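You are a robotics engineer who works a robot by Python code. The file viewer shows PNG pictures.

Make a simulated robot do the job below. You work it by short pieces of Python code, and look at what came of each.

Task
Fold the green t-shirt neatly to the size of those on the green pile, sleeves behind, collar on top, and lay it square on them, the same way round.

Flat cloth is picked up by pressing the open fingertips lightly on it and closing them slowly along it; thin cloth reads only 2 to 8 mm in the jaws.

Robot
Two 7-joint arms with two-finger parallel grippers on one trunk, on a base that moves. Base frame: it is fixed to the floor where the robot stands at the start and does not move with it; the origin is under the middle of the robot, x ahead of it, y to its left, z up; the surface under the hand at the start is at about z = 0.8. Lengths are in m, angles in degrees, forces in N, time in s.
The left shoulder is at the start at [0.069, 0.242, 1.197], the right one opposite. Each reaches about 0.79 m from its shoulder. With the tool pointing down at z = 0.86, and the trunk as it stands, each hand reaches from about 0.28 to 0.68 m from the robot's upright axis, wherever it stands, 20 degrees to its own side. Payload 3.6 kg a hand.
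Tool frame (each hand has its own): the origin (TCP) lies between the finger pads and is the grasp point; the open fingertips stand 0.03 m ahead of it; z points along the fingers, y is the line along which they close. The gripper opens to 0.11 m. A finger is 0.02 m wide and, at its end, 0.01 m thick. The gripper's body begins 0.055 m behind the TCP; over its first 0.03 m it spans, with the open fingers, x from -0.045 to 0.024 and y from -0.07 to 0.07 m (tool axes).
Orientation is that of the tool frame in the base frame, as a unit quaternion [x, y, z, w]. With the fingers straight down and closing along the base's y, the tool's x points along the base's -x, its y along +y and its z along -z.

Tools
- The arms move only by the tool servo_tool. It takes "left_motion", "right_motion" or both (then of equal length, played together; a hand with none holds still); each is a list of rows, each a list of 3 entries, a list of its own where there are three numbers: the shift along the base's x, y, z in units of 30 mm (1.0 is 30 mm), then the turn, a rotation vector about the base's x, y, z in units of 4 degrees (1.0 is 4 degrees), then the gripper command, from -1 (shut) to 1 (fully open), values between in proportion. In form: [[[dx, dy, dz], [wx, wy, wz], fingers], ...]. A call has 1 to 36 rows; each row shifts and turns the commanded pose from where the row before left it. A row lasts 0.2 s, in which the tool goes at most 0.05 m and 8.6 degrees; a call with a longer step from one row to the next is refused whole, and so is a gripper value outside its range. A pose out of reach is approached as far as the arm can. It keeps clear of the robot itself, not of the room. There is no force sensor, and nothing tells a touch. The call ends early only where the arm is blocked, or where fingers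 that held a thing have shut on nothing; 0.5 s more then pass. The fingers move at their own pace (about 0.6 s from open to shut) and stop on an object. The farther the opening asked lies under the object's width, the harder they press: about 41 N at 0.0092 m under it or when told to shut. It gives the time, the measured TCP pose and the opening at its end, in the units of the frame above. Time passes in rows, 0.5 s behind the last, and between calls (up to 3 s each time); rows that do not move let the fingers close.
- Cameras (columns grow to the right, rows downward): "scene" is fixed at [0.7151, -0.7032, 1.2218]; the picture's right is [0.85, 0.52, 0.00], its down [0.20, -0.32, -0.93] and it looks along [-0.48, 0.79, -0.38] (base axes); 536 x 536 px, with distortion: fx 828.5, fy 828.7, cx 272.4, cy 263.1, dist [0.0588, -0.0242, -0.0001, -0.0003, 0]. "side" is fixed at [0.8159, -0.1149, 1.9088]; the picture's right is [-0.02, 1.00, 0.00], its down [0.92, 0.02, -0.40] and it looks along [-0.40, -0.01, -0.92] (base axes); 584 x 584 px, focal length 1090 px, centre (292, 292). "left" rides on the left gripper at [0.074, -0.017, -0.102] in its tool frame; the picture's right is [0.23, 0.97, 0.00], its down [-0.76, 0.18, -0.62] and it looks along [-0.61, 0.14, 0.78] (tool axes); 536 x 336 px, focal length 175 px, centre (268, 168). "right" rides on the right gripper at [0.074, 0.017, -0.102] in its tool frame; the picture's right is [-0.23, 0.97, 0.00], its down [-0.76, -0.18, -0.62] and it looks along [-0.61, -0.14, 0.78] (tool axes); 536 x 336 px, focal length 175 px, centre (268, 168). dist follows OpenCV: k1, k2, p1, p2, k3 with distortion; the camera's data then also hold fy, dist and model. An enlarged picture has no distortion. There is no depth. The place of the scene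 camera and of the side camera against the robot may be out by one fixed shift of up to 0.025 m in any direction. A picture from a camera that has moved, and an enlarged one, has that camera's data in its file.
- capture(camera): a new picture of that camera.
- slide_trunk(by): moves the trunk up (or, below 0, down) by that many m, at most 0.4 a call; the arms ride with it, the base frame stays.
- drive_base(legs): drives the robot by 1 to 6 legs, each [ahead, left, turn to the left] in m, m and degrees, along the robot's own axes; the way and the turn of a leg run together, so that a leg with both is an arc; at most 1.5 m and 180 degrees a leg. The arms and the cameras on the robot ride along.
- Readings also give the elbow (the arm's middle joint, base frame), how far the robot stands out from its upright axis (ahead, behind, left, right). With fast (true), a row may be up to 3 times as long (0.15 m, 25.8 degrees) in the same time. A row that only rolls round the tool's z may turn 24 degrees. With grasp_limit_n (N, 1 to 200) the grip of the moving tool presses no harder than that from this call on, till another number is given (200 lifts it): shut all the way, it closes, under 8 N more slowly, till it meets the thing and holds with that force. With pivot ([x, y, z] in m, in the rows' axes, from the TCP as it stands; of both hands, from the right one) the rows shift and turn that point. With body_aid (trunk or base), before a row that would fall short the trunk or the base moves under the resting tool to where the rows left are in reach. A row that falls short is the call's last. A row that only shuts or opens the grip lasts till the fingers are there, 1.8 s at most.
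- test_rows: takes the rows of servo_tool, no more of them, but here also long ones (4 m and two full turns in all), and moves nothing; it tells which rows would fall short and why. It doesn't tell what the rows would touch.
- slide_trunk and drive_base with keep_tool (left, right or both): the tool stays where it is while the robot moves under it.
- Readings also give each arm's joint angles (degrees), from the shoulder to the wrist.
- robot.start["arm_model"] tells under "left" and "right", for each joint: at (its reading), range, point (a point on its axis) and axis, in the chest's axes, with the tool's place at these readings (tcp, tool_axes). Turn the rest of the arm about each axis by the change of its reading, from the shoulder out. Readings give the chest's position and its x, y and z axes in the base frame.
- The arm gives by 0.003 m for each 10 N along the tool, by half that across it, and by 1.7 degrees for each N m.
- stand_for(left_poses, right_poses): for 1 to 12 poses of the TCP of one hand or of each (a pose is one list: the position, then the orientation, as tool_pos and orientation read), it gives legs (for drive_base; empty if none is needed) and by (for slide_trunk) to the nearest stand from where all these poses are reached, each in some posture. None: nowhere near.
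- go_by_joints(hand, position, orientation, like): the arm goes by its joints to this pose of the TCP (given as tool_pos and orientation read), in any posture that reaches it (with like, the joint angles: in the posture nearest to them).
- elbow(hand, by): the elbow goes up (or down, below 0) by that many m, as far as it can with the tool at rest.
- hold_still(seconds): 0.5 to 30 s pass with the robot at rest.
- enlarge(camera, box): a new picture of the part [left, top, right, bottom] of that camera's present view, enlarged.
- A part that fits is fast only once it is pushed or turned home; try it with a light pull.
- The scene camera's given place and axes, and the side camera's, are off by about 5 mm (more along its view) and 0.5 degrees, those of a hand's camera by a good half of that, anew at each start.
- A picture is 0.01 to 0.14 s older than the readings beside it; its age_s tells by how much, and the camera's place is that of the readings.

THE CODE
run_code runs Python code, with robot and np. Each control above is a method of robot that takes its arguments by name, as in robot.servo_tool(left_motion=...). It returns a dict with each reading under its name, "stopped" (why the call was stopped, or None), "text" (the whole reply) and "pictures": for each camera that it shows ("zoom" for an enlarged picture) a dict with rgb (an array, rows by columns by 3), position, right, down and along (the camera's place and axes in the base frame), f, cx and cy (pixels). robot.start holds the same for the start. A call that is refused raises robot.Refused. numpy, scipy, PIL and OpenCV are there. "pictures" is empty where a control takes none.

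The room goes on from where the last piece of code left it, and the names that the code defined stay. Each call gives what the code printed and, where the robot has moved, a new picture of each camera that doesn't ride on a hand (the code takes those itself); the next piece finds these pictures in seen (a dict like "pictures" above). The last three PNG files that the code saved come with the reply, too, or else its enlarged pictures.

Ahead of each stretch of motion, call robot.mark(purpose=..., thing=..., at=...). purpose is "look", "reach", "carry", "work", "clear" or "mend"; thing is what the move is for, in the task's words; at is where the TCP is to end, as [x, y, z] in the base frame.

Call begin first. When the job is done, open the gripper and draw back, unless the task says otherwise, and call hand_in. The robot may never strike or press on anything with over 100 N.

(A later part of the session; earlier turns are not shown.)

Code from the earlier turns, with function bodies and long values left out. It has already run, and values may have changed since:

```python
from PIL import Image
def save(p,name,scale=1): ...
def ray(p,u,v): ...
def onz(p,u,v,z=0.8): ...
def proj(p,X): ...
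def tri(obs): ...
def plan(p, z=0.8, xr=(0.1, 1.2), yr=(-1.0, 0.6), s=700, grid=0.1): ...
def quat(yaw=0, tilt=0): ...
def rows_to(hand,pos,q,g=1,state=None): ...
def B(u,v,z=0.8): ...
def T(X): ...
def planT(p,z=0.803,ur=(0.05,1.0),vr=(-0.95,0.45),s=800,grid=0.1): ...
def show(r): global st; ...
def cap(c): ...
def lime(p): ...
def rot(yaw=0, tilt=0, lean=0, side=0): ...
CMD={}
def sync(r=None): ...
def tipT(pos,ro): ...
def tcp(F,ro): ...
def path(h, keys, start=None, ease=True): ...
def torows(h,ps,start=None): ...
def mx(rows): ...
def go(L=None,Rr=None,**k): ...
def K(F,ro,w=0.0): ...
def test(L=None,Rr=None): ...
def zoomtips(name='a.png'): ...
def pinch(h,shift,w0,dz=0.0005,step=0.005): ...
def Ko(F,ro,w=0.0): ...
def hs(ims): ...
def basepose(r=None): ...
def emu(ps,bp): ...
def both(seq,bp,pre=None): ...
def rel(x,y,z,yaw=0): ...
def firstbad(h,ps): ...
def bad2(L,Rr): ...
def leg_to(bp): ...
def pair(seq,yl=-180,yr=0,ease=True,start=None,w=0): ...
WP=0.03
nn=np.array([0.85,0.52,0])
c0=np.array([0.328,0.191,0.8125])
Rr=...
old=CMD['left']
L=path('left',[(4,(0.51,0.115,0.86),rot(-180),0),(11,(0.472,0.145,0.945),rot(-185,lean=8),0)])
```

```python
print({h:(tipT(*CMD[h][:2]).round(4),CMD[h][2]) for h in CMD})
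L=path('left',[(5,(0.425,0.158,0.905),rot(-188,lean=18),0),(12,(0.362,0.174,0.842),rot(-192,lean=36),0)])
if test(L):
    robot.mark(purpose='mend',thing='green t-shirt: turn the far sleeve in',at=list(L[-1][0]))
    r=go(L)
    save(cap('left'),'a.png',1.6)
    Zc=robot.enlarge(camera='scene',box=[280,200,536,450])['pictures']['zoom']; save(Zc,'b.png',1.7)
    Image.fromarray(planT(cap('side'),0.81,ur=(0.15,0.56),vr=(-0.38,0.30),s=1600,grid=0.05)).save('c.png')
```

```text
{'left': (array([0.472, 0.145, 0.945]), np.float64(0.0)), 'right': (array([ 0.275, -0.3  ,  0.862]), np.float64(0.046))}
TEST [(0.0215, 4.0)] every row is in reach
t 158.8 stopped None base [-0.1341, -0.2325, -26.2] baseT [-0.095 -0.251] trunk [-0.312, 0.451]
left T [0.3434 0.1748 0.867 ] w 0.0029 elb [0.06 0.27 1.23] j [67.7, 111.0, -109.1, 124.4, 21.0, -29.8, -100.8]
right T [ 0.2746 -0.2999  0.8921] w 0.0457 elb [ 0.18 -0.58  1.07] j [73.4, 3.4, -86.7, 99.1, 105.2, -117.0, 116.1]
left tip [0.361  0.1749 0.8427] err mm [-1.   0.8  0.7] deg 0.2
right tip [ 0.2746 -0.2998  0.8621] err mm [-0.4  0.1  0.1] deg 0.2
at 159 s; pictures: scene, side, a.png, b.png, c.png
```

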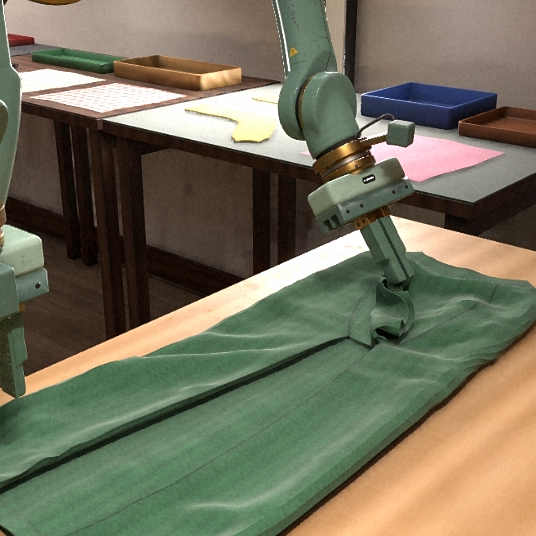

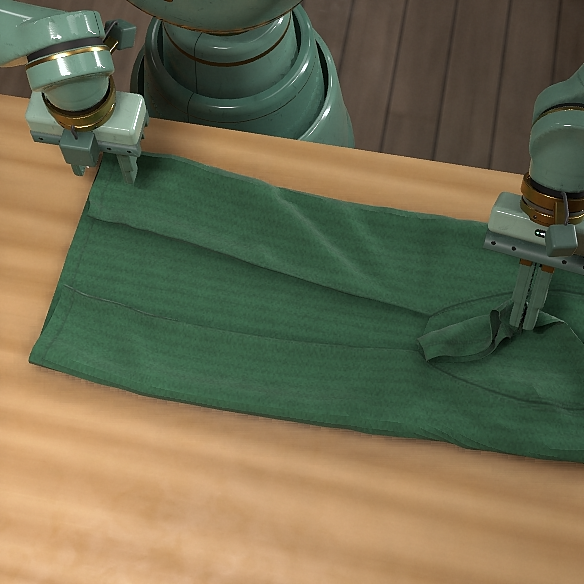

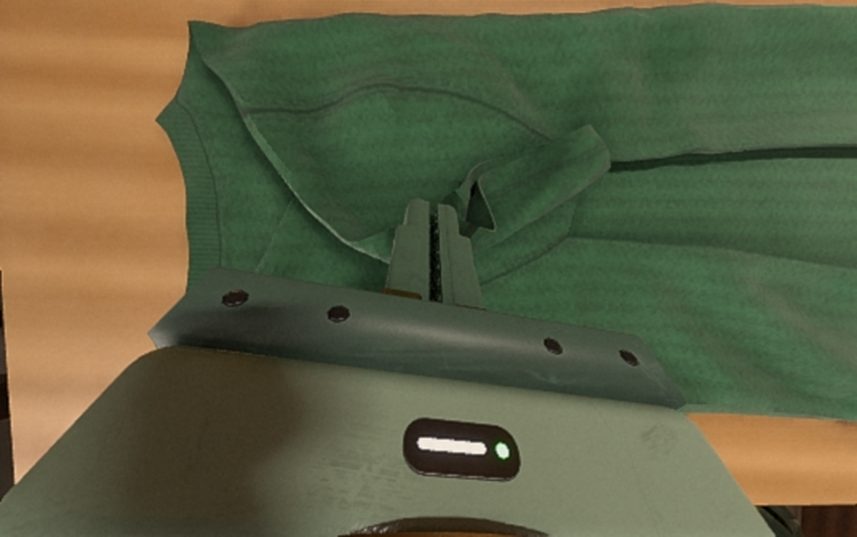

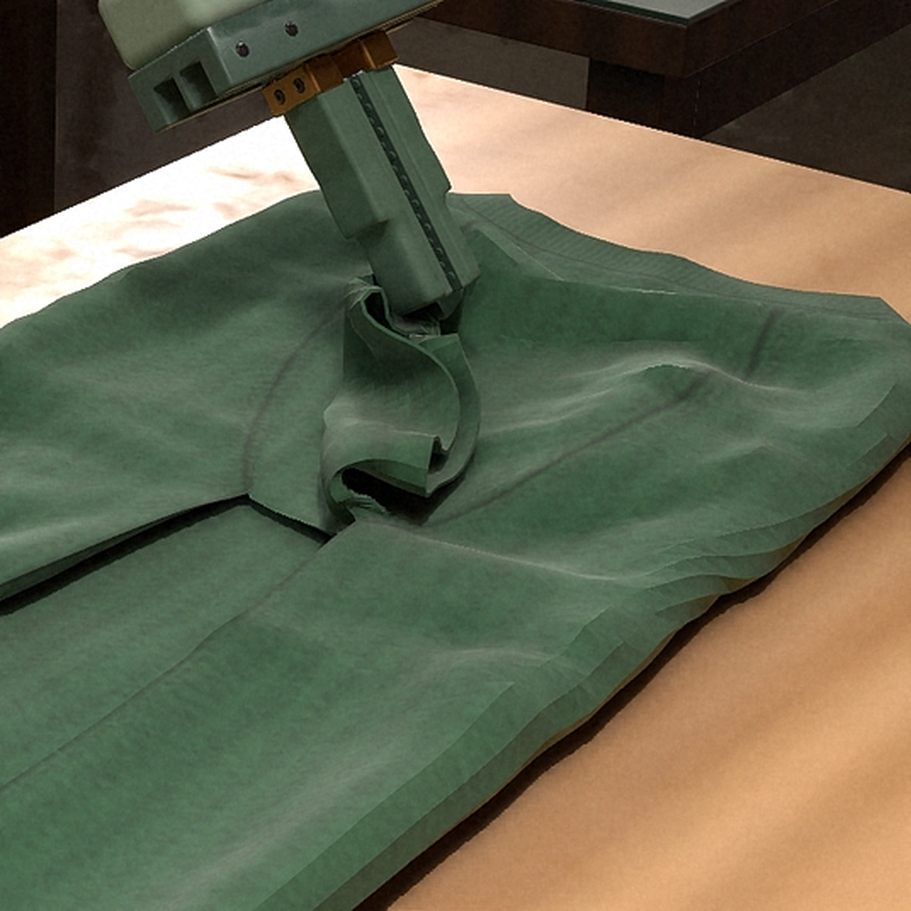

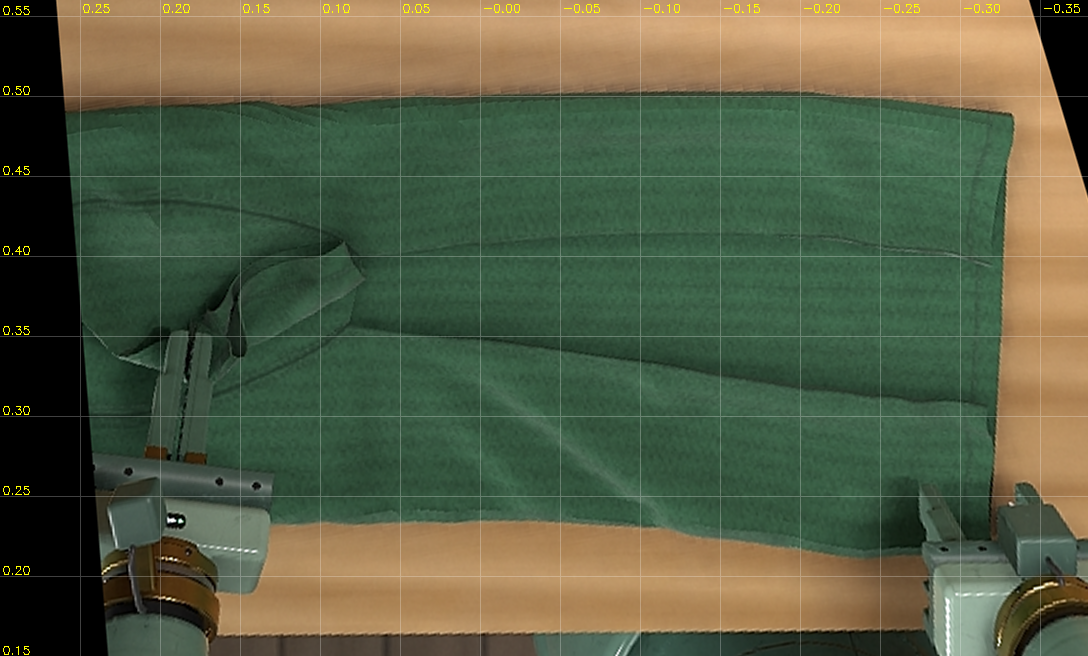

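```python
nn=np.array([-0.96,-0.27,0]); c0=np.array([0.423,0.166,0.8155])
L=path('left',[(2,(0.355,0.175,0.837),rot(-192,lean=36),0),(4,(0.354,0.175,0.839),rot(-192,lean=34),0.03),(8,(0.352,0.175,0.874),rot(-184,lean=22),0.045),(13,(0.415,0.168,0.868),rot(-170,lean=4),0.06),(17,c0,rot(-165,lean=-4),0.06)],ease=False)
L+=path('left',[(11,c0+0.135*nn+[0,0,0.0],rot(-165,lean=-4),0.06),(16,c0+0.15*nn+[0,-0.02,0.05],rot(-170,lean=-4),0.055)],start=L[-1])
if test(L):
    robot.mark(purpose='mend',thing='green t-shirt: smooth the far cuff',at=list(L[-1][0]))
    r=go(L)
    save(cap('left'),'a.png',1.6)
    Zc=robot.enlarge(camera='scene',box=[280,200,536,450])['pictures']['zoom']; save(Zc,'b.png',1.7)
    Image.fromarray(planT(cap('side'),0.81,ur=(0.15,0.56),vr=(-0.38,0.30),s=1600,grid=0.05)).save('c.png')
```

```text
TEST [(0.0198, 4.6)] every row is in reach
t 166.1 stopped None base [-0.1341, -0.2325, -26.2] baseT [-0.095 -0.251] trunk [-0.312, 0.451]
left T [0.2795 0.1062 0.8959] w 0.0562 elb [0.12 0.26 1.26] j [31.5, 106.9, -60.2, 130.1, 99.9, -65.5, -105.4]
right T [ 0.2746 -0.2999  0.892 ] w 0.0457 elb [ 0.18 -0.57  1.07] j [73.2, 3.4, -86.7, 98.9, 105.0, -117.0, 115.9]
left tip [0.2774 0.1063 0.866 ] err mm [-1.6  0.7  0.5] deg 0.3
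right tip [ 0.2746 -0.2998  0.862 ] err mm [-0.4  0.1  0. ] deg 0.2
at 166 s; pictures: scene, side, a.png, b.png, c.png
```

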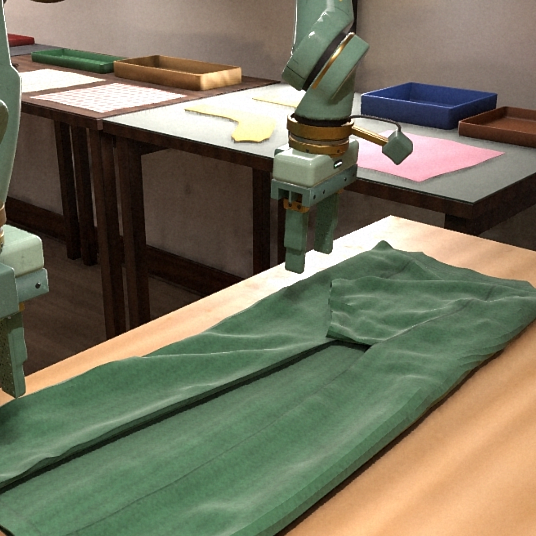

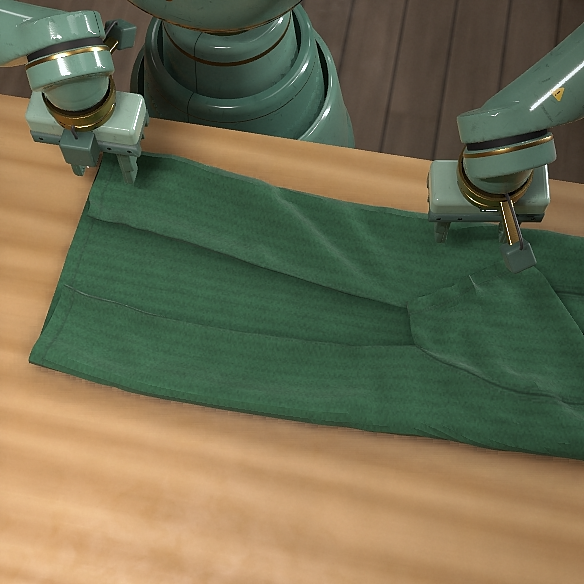

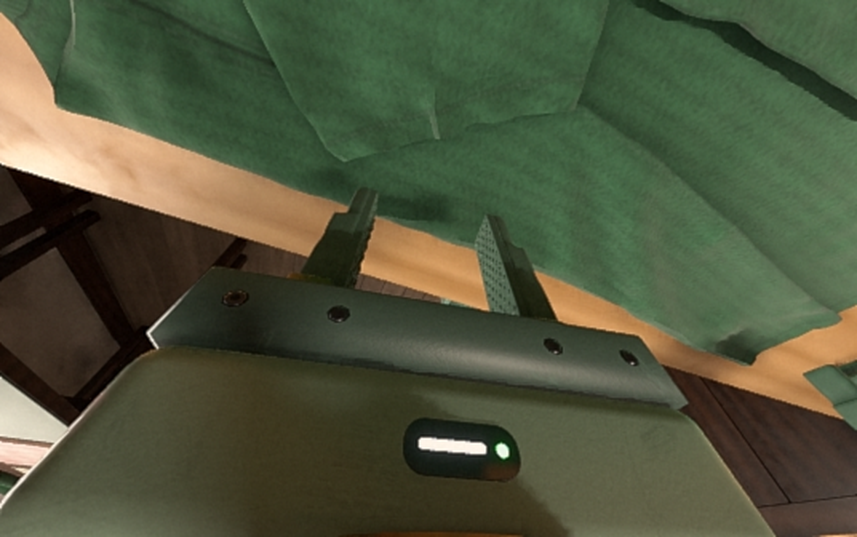

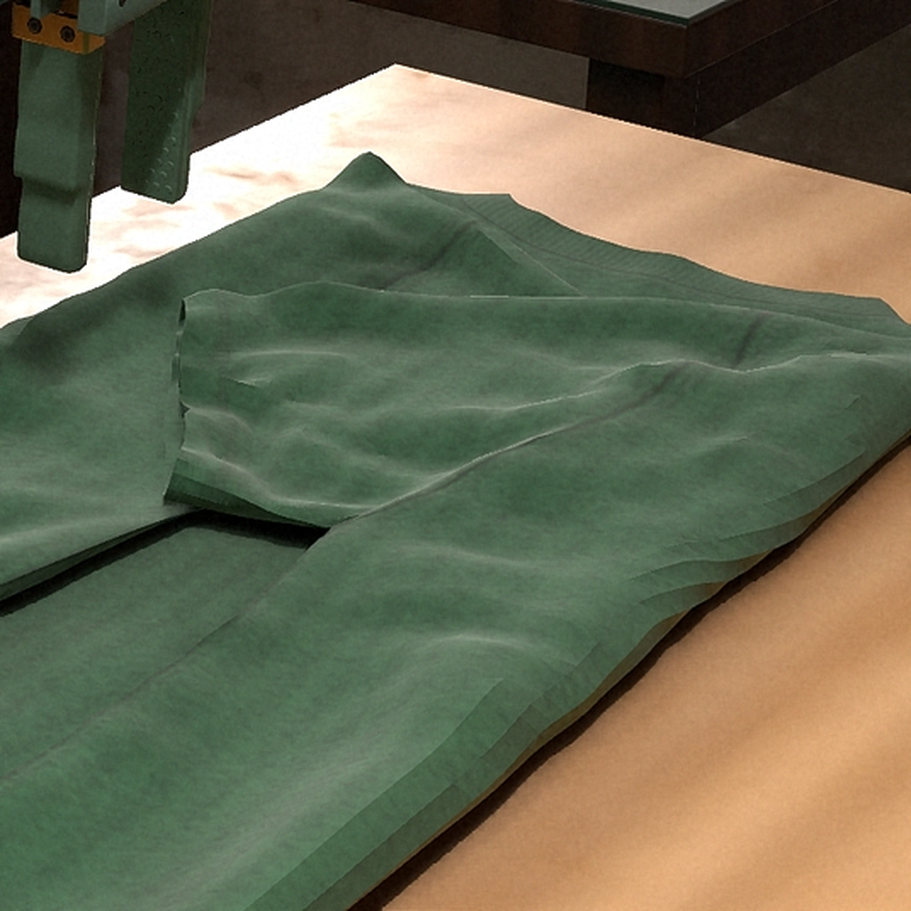

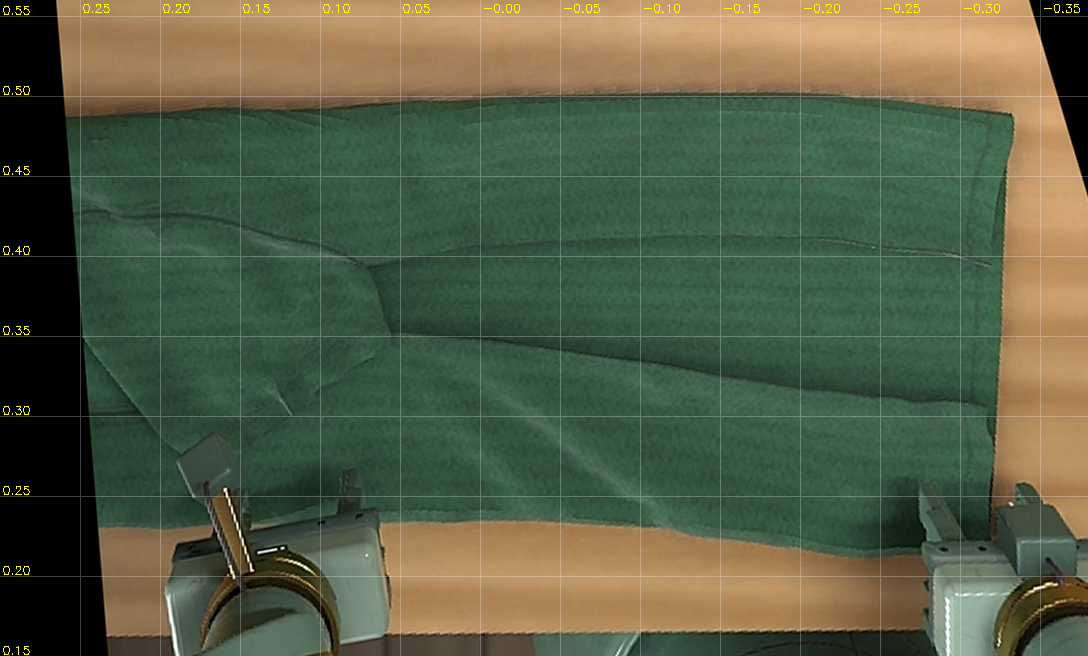

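```python
WH=0.046
L=path('left',[(9,(0.425,-0.10,0.875),rot(-178),WH),(18,(0.452,-0.295,0.836),rot(-180),WH)])
Rr=path('right',[(18,(0.258,-0.292,0.836),rot(0),WH)])
if test(L,Rr):
    robot.mark(purpose='reach',thing='green t-shirt: hem',at=list(L[-1][0]))
    r=go(L,Rr)
    P9={c:cap(c) for c in ['left','right']}
    Image.fromarray(hs([planT(P9['left'],0.806,ur=(0.38,0.52),vr=(-0.38,-0.22),s=3200,grid=0.02),planT(P9['right'],0.806,ur=(0.19,0.33),vr=(-0.38,-0.22),s=3200,grid=0.02)])).save('a.png')
```

```text
TEST [(0.0375, 1.5), (0.0027, 0.0)] every row is in reach
t 170.0 stopped None base [-0.1341, -0.2325, -26.2] baseT [-0.095 -0.251] trunk [-0.312, 0.451]
left T [ 0.4512 -0.2944  0.8661] w 0.0461 elb [ 0.32 -0.04  1.04] j [63.7, 19.3, -62.1, 79.5, 96.6, -119.9, -72.2]
right T [ 0.2574 -0.2923  0.8665] w 0.0457 elb [ 0.17 -0.57  1.05] j [70.0, 3.0, -89.1, 99.8, 100.4, -115.0, 116.8]
left tip [ 0.451  -0.2944  0.8361] err mm [-0.8  0.6  0.1] deg 0.2
right tip [ 0.2575 -0.2922  0.8365] err mm [-0.6 -0.3  0.5] deg 0.2
at 170 s; pictures: scene, side, a.png
```

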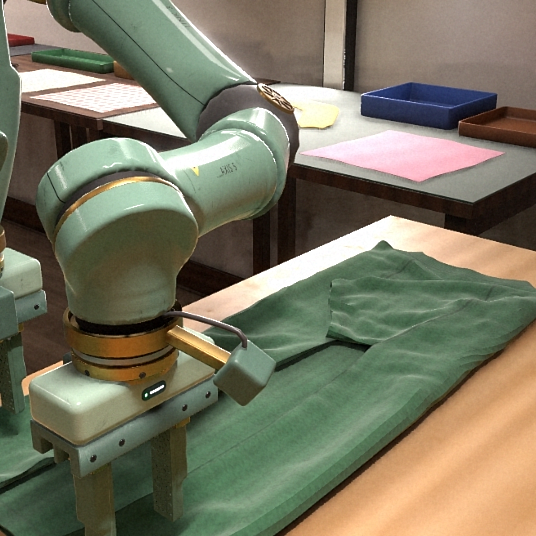

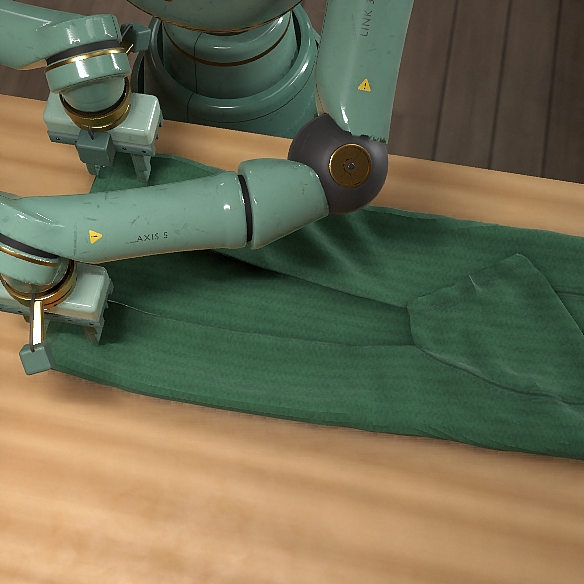

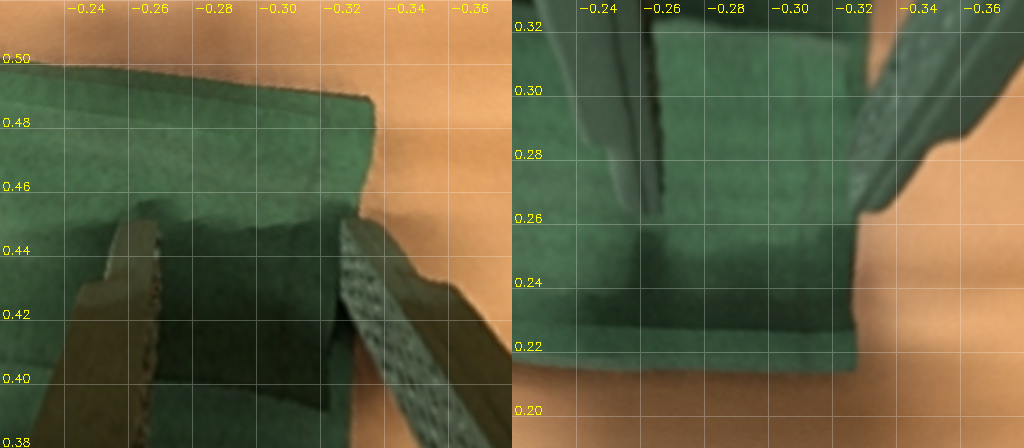

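```python
FL=np.array([0.455,-0.2965,0.8002]); FR=np.array([0.253,-0.293,0.8002])
L=path('left',[(3,FL+[0,0,0.011],rot(-180),WH),(6,FL,rot(-180),WH),(7,FL,rot(-180),WH)],ease=False)
Rr=path('right',[(3,FR+[0,0,0.011],rot(0),WH),(6,FR,rot(0),WH),(7,FR,rot(0),WH)],ease=False)
old=dict(CMD); CMD['left']=L[-1]; CMD['right']=Rr[-1]
L+=pinch('left',np.array([0,0.005]),WH,dz=0.0,step=0.005); Rr+=pinch('right',np.array([0,0.005]),WH,dz=0.0,step=0.005); CMD.update(old)
if test(L,Rr):
    robot.mark(purpose='reach',thing='green t-shirt: hem',at=list(L[-1][0]))
    r=go(L,Rr); zoomtips()
    Image.fromarray(planT(cap('side'),0.81,ur=(0.15,0.56),vr=(-0.38,0.30),s=1600,grid=0.05)).save('c.png')
```

```text
TEST [(0.0101, 0.0), (0.0103, 0.0)] every row is in reach
t 174.7 stopped None base [-0.1341, -0.2325, -26.2] baseT [-0.095 -0.251] trunk [-0.312, 0.451]
left T [ 0.4534 -0.2917  0.8345] w 0.0072 elb [ 0.31 -0.04  1.02] j [60.5, 18.6, -61.8, 76.4, 89.9, -114.1, -78.1]
right T [ 0.2529 -0.2882  0.8335] w 0.0072 elb [ 0.16 -0.56  1.03] j [65.1, 2.4, -89.9, 96.7, 94.2, -112.7, 113.7]
left tip [ 0.4536 -0.2918  0.8045] err mm [-1.6 -0.2  4.3] deg 0.6
right tip [ 0.253  -0.2881  0.8035] err mm [-0.1 -0.2  3.3] deg 0.2
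at 175 s; pictures: scene, side, a.png, c.png
```

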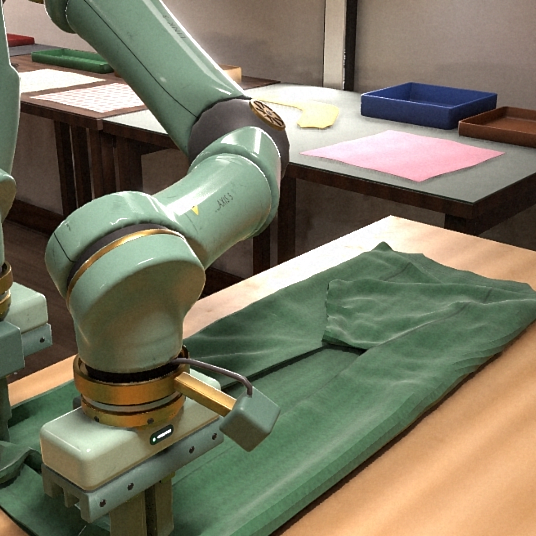

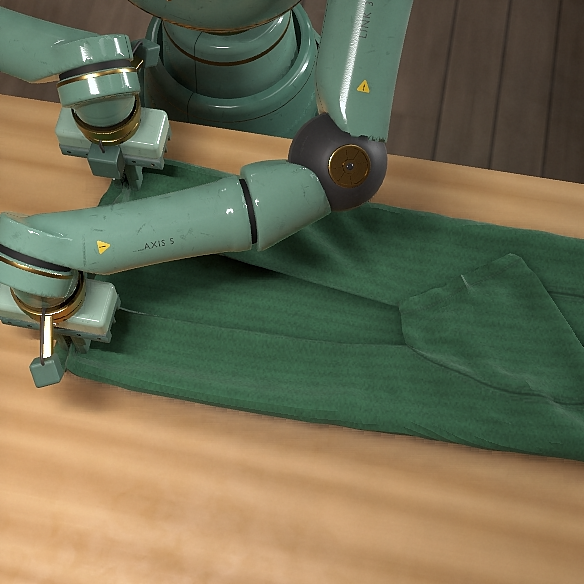

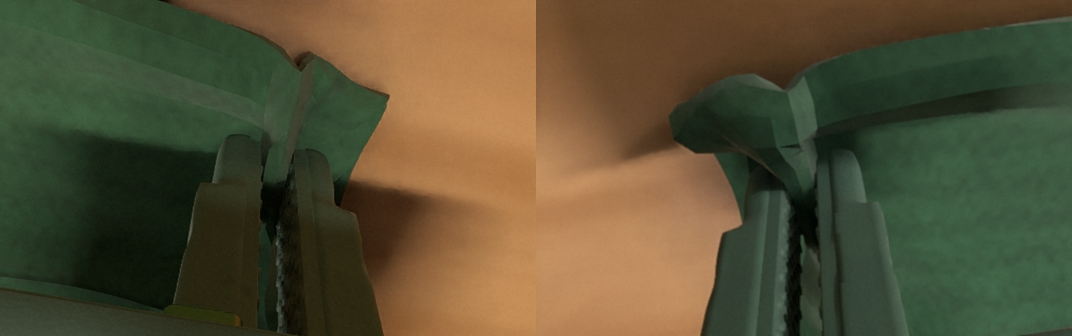

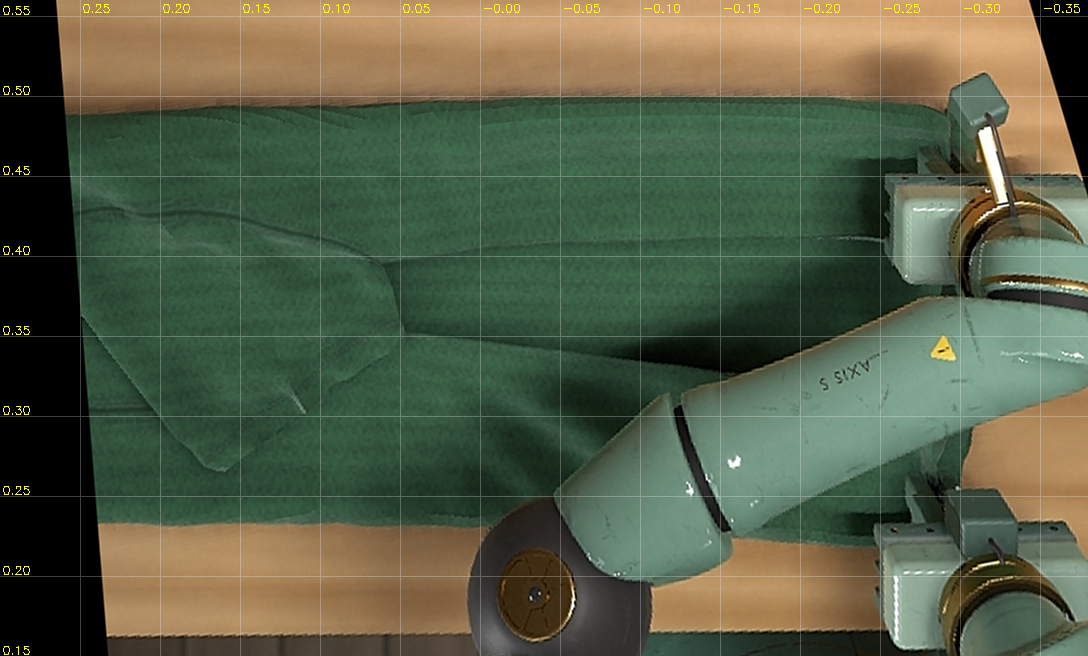

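```python
uL,uR=0.456,0.253
L,Rr=pair([(3,-0.305,0.818,0),(11,-0.408,0.835,-6)])
L2,R2=pair([(6,-0.34,0.915,-4),(12,-0.245,1.012,-2),(19,-0.152,1.095,0)],start=(L[-1],Rr[-1]))
L+=L2; Rr+=R2
if test(L,Rr):
    robot.mark(purpose='work',thing='green t-shirt: fold it in half',at=list(L[-1][0]))
    r=go(L,Rr)
    P7={c:cap(c) for c in ['left','right','side']}
    Image.fromarray(np.vstack([P7['left']['rgb'],P7['right']['rgb']])).resize((804,1008),Image.LANCZOS).save('a.png')
    Image.fromarray(planT(P7['side'],0.806,ur=(0.15,0.56),vr=(-0.38,0.30),s=1600,grid=0.05)).save('c.png')
```

```text
TEST [(0.0367, 1.2), (0.0367, 1.2)] every row is in reach
t 181.3 stopped None base [-0.1341, -0.2325, -26.2] baseT [-0.095 -0.251] trunk [-0.312, 0.451]
left T [ 0.4549 -0.1505  1.1253] w 0.0072 elb [0.33 0.09 1.22] j [102.3, 47.0, -74.0, 97.6, 149.0, -138.7, -58.4]
right T [ 0.2531 -0.1519  1.1251] w 0.0072 elb [ 0.2  -0.43  1.28] j [113.8, -23.6, -80.1, 76.6, 144.1, -119.3, 125.8]
left tip [ 0.4548 -0.1507  1.0953] err mm [-1.1  1.5  0.3] deg 0.5
right tip [ 0.2531 -0.152   1.0951] err mm [0.1 0.1 0.1] deg 0.3
at 182 s; pictures: scene, side, a.png, c.png
```

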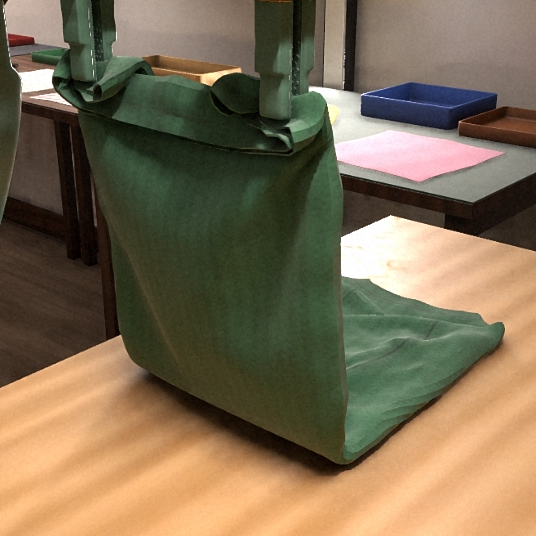

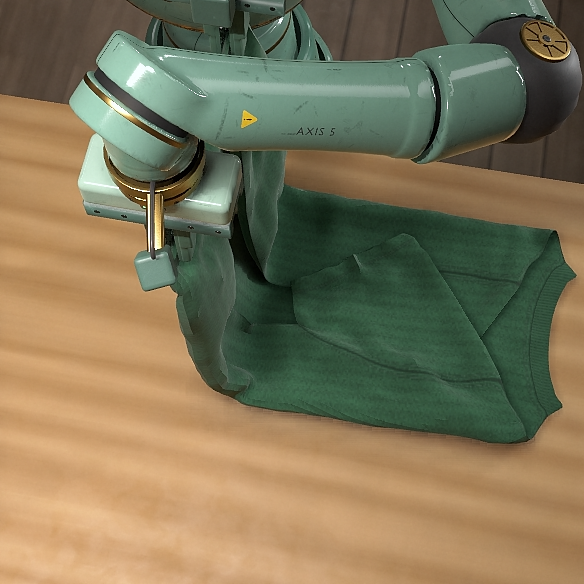

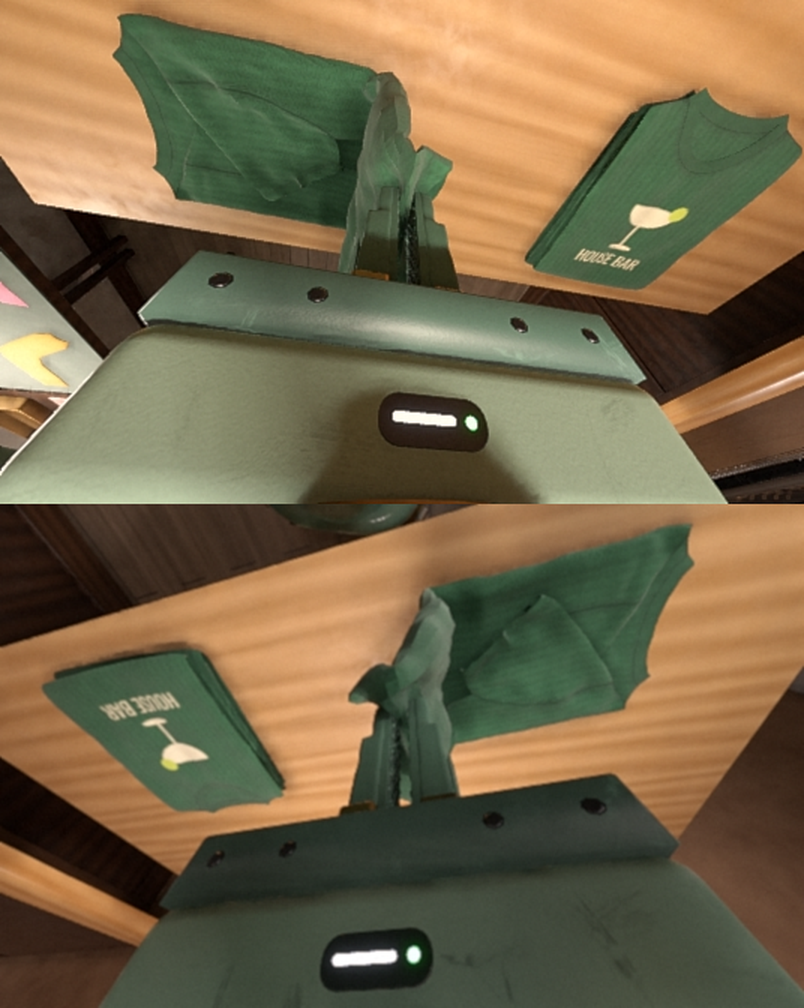

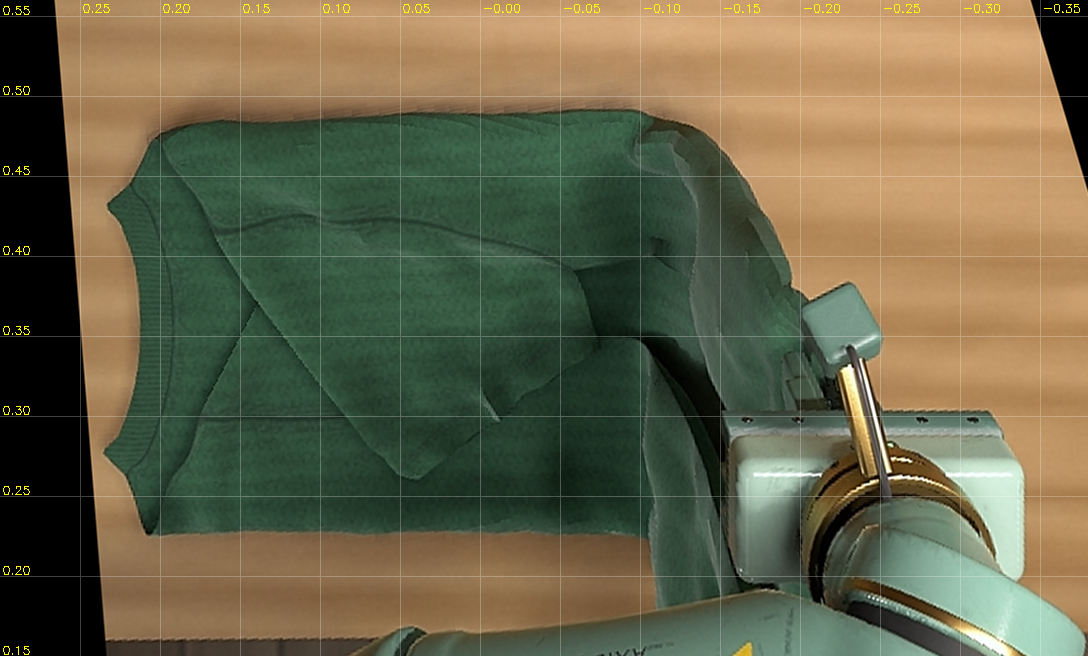

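```python
lg=leg_to((-0.065,0.032,-17)); print(lg)
robot.mark(purpose='work',thing='green t-shirt: fold it in half',at=list(CMD['left'][0]))
r=robot.drive_base(legs=[lg],keep_tool='both'); show(r); print(basepose(), r['text'][:200]); sync()
print({h:tipT(*CMD[h][:2]).round(4) for h in CMD})
uL,uR=0.457,0.258
L,Rr=pair([(3,-0.118,1.103,0),(8,-0.045,1.033,-3),(14,0.06,0.923,-4),(21,0.128,0.85,-2)])
test(L,Rr)
```

```text
[-0.053843467089478236, 0.2794160971924937, 0.0]
t 188.6 stopped None base [-0.0546, 0.0379, -26.0] baseT [-0.06   0.029] trunk [-0.311, 0.452]
left T [ 0.4554 -0.1525  1.1256] w 0.0072 elb [0.36 0.11 1.24] j [105.6, -2.9, -77.1, 54.9, 137.6, -131.8, -56.6]
right T [ 0.2534 -0.1531  1.1253] w 0.0072 elb [ 0.17 -0.42  1.26] j [109.8, 29.2, -78.3, 121.3, 151.2, -123.4, 120.6]
[ -0.05995714   0.02868295 -16.8       ] t: 188.6
left_tool_pos: [0.4252, -0.2234, 1.1256]
left_orientation: [0.997, -0.082, -0.002, 0.002]
left_grip_width: 0.0072
left_joint angles: [105.6, -2.9, -77.1, 54.9, 137.6, -131.8, -56.6]
left_elbo
{'left': array([ 0.4553, -0.1527,  1.0956]), 'right': array([ 0.2534, -0.1531,  1.0953])}
TEST [(0.0431, 0.8), (0.0431, 0.8)] every row is in reach
at 189 s; pictures: scene, side
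```

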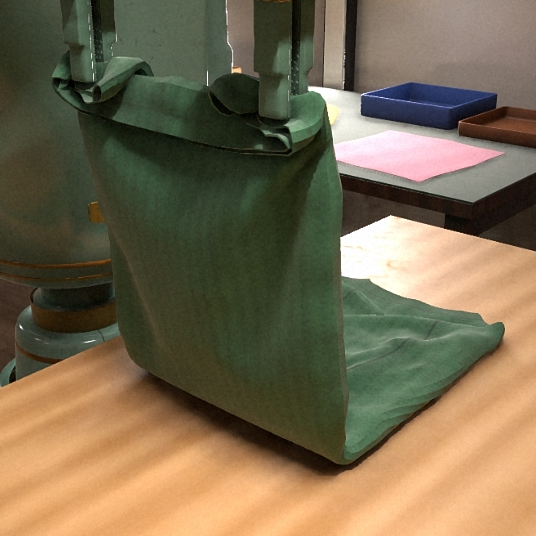

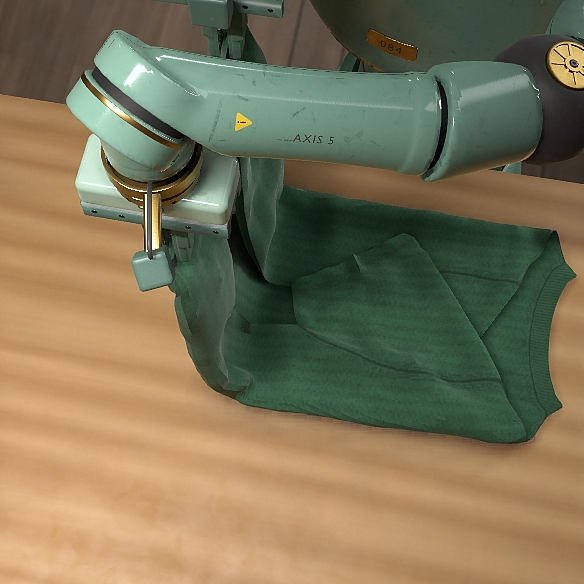

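```python
L,Rr=pair([(3,-0.116,1.104,0),(10,-0.02,1.01,-3)])
if test(L,Rr):
    robot.mark(purpose='work',thing='green t-shirt: fold it in half',at=list(L[-1][0]))
    r=go(L,Rr)
    P7={c:cap(c) for c in ['left','right','side']}
    Image.fromarray(np.vstack([P7['left']['rgb'],P7['right']['rgb']])).resize((804,1008),Image.LANCZOS).save('a.png')
    Image.fromarray(planT(P7['side'],0.815,ur=(0.15,0.56),vr=(-0.25,0.30),s=1800,grid=0.05)).save('c.png')
```

```text
TEST [(0.0284, 0.6), (0.0283, 0.6)] every row is in reach
t 191.5 stopped None base [-0.0546, 0.0379, -26.0] baseT [-0.06   0.029] trunk [-0.311, 0.452]
left T [ 0.4568 -0.0178  1.0397] w 0.0072 elb [0.39 0.27 1.17] j [91.6, 26.3, -74.9, 92.7, 128.6, -124.1, -55.0]
right T [ 0.2578 -0.0183  1.0402] w 0.0072 elb [ 0.24 -0.3   1.22] j [102.4, 2.9, -87.0, 111.8, 133.6, -115.2, 130.4]
left tip [ 0.4567 -0.0192  1.0097] err mm [-0.2  0.6 -0.3] deg 0.4
right tip [ 0.2579 -0.0197  1.0102] err mm [-0.2  0.1  0.2] deg 0.4
at 193 s; pictures: scene, side, a.png, c.png
```

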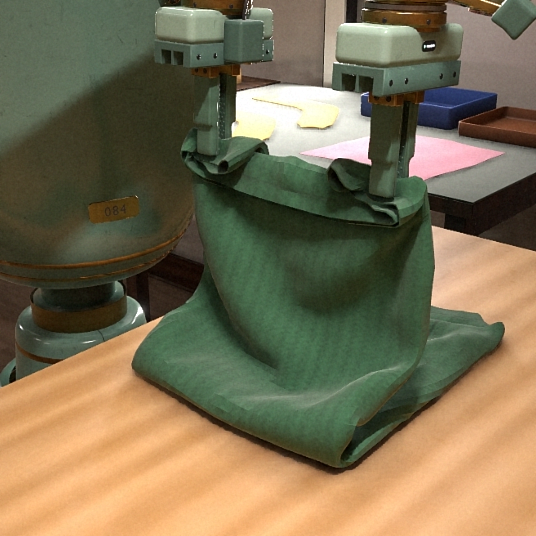

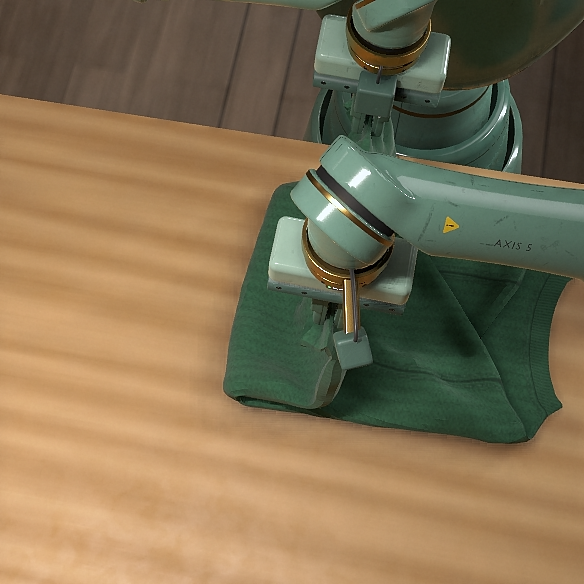

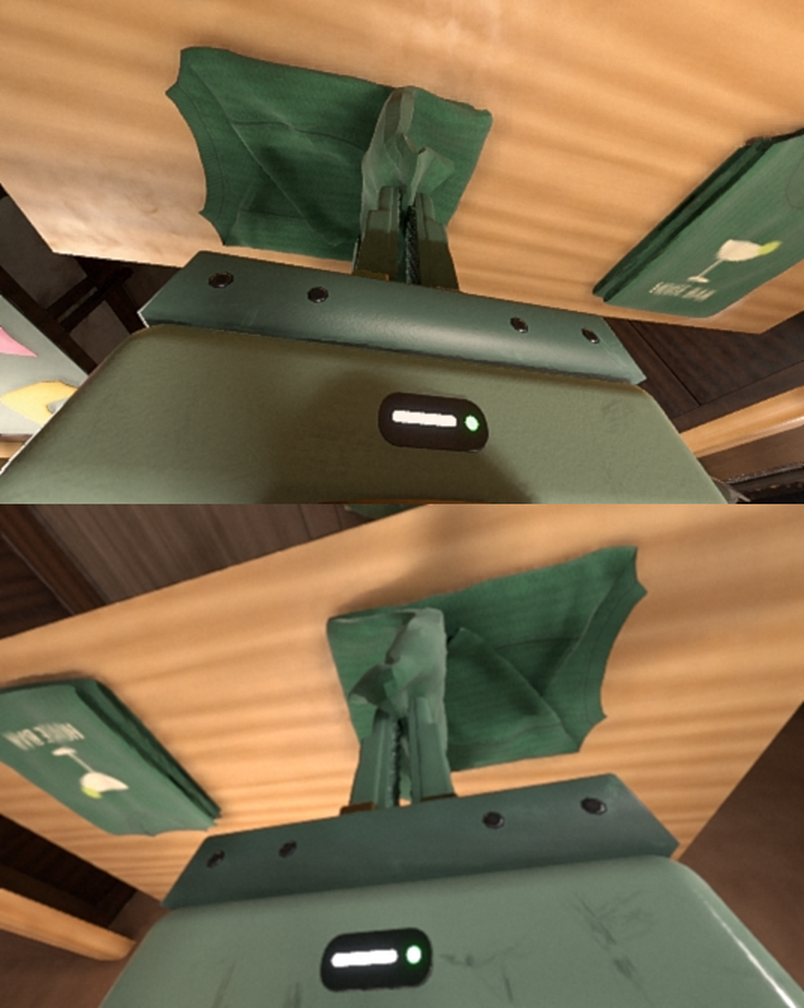

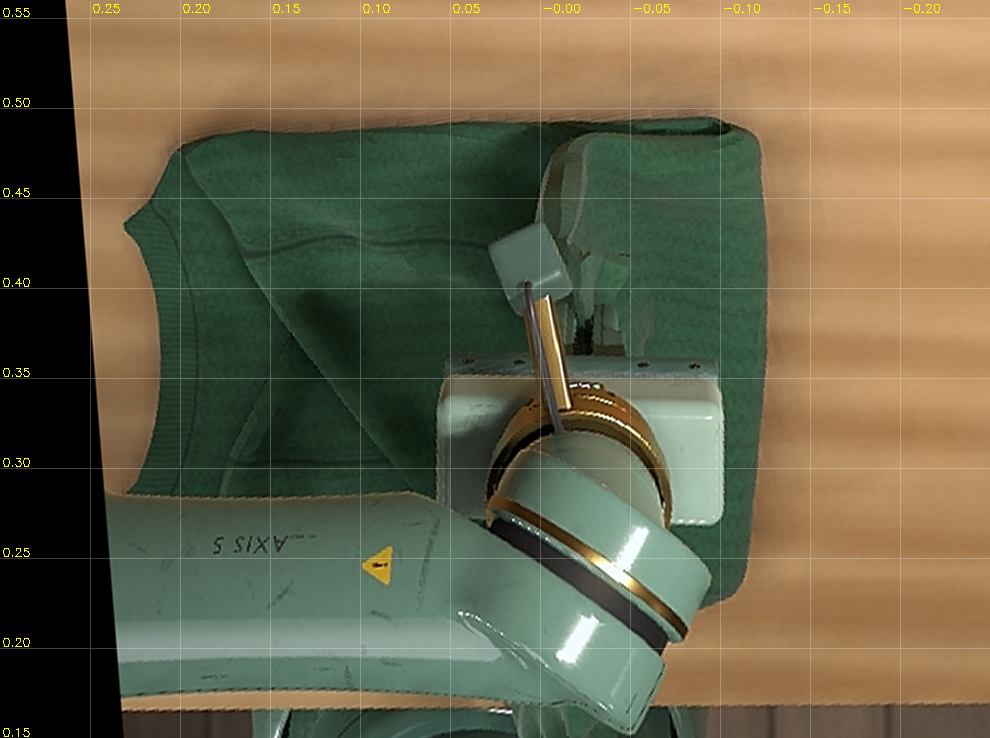

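```python
L,Rr=pair([(3,0.006,1.005,-2),(9,0.08,0.928,0),(16,0.148,0.853,8)])
if test(L,Rr):
    robot.mark(purpose='work',thing='green t-shirt: fold it in half',at=list(L[-1][0]))
    r=go(L,Rr)
    P7={c:cap(c) for c in ['left','right','side']}
    Image.fromarray(np.vstack([P7['left']['rgb'],P7['right']['rgb']])).resize((804,1008),Image.LANCZOS).save('a.png')
    Zc=robot.enlarge(camera='scene',box=[120,200,536,500])['pictures']['zoom']; save(Zc,'b.png',1.8)
    Image.fromarray(planT(P7['side'],0.815,ur=(0.15,0.56),vr=(-0.25,0.30),s=1800,grid=0.05)).save('c.png')
```

```text
TEST [(0.0313, 1.7), (0.0313, 1.7)] every row is in reach
t 196.5 stopped None base [-0.0546, 0.0379, -26.0] baseT [-0.06   0.029] trunk [-0.311, 0.452]
left T [0.4567 0.1442 0.8824] w 0.0068 elb [0.34 0.38 1.09] j [68.6, 46.7, -74.0, 103.3, 106.9, -118.4, -69.5]
right T [0.258  0.1439 0.8823] w 0.0068 elb [ 0.22 -0.17  1.07] j [73.3, -19.3, -94.7, 85.0, 97.8, -100.4, 118.9]
left tip [0.4567 0.1483 0.8527] err mm [-0.3  0.4 -0.3] deg 0.3
right tip [0.258  0.1482 0.8526] err mm [ 0.   0.1 -0.4] deg 0.2
at 197 s; pictures: scene, side, a.png, b.png, c.png
```

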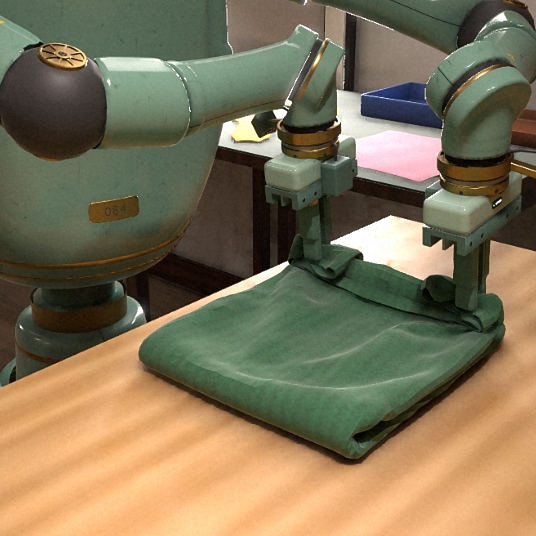

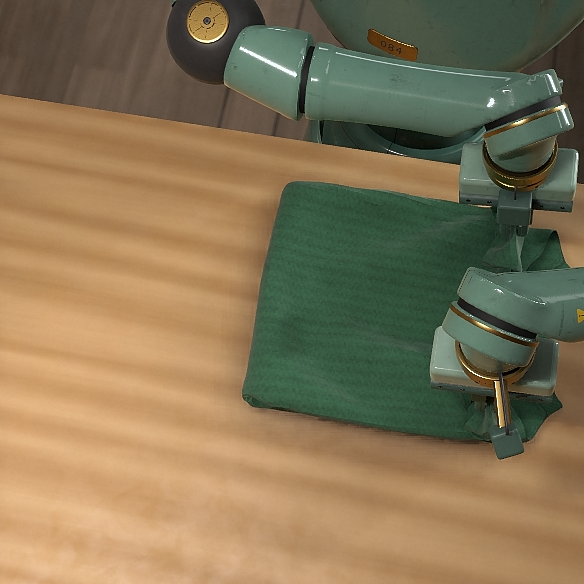

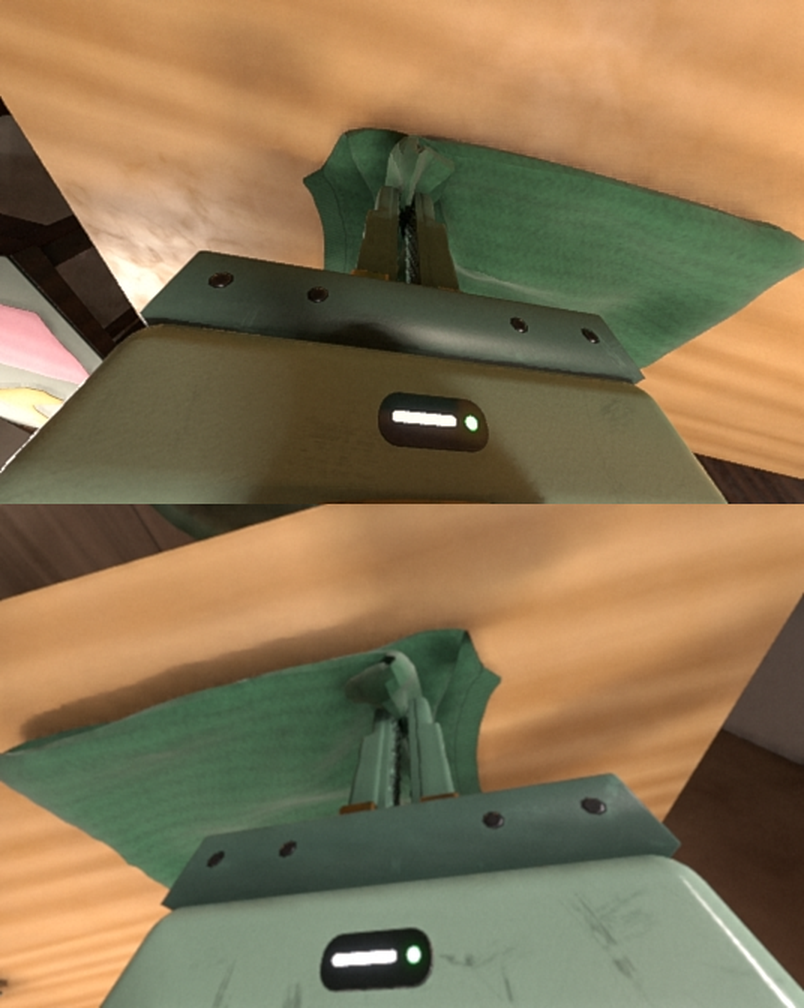

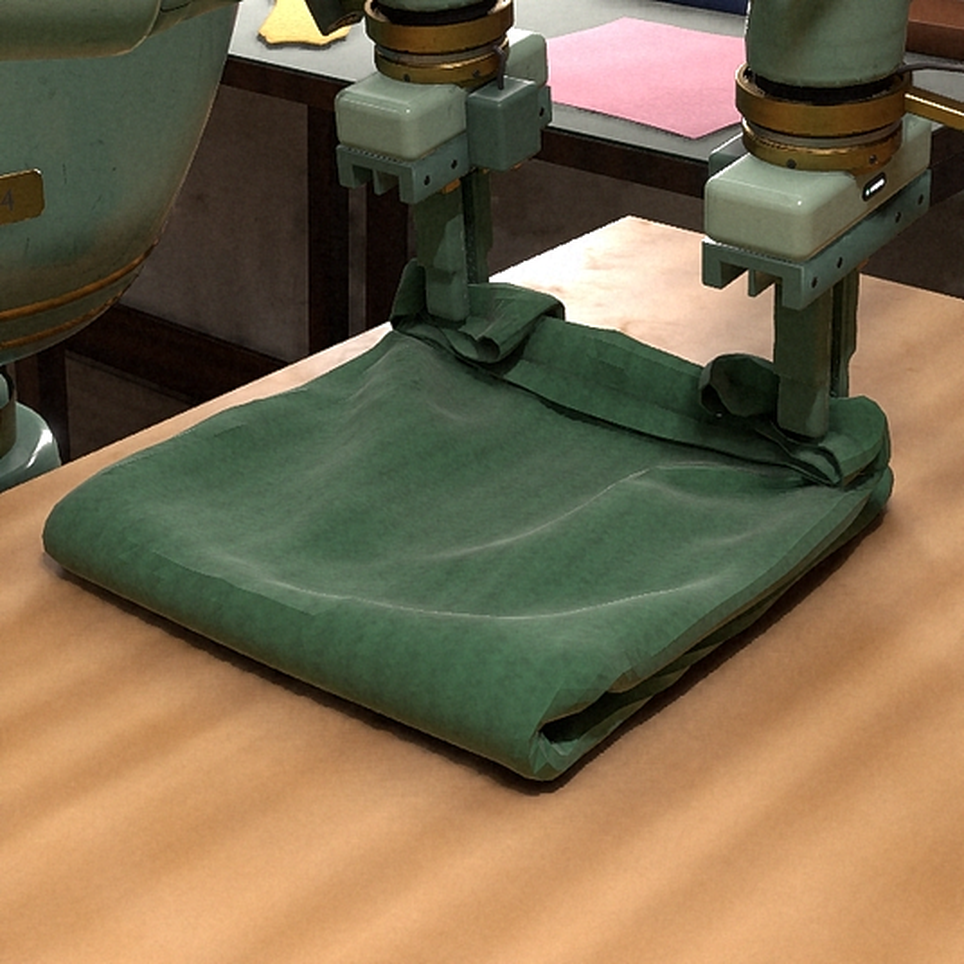

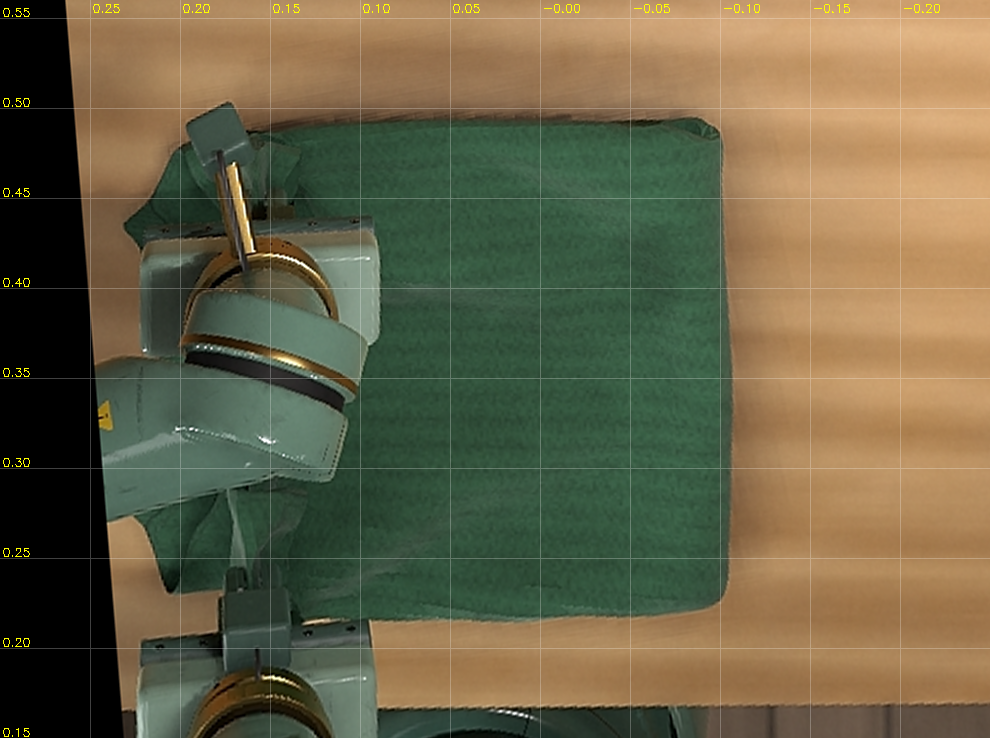

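```python
import inspect
print(CMD)
p=cap('side'); save(p,'side.png',1.5)
p2=cap('scene'); save(p2,'scene.png',1.5)
```

```text
{'left': (array([0.47411615, 0.06890898, 0.88270804]), Rotation.from_matrix(array([[ 9.87136265e-01, -1.58325235e-01,  2.22511607e-02],
                            [-1.59881188e-01, -9.77529523e-01,  1.37382815e-01],
                            [ 1.73472348e-17, -1.39173101e-01, -9.90268069e-01]])), np.float64(0.0)), 'right': (array([0.27767604, 0.10072534, 0.88270804]), Rotation.from_matrix(array([[-9.87136265e-01,  1.58325235e-01,  2.22511607e-02],
                            [ 1.59881188e-01,  9.77529523e-01,  1.37382815e-01],
                            [-1.73472348e-18,  1.39173101e-01, -9.90268069e-01]])), np.float64(0.0))}
at 197 s; pictures: side.png, scene.png
```

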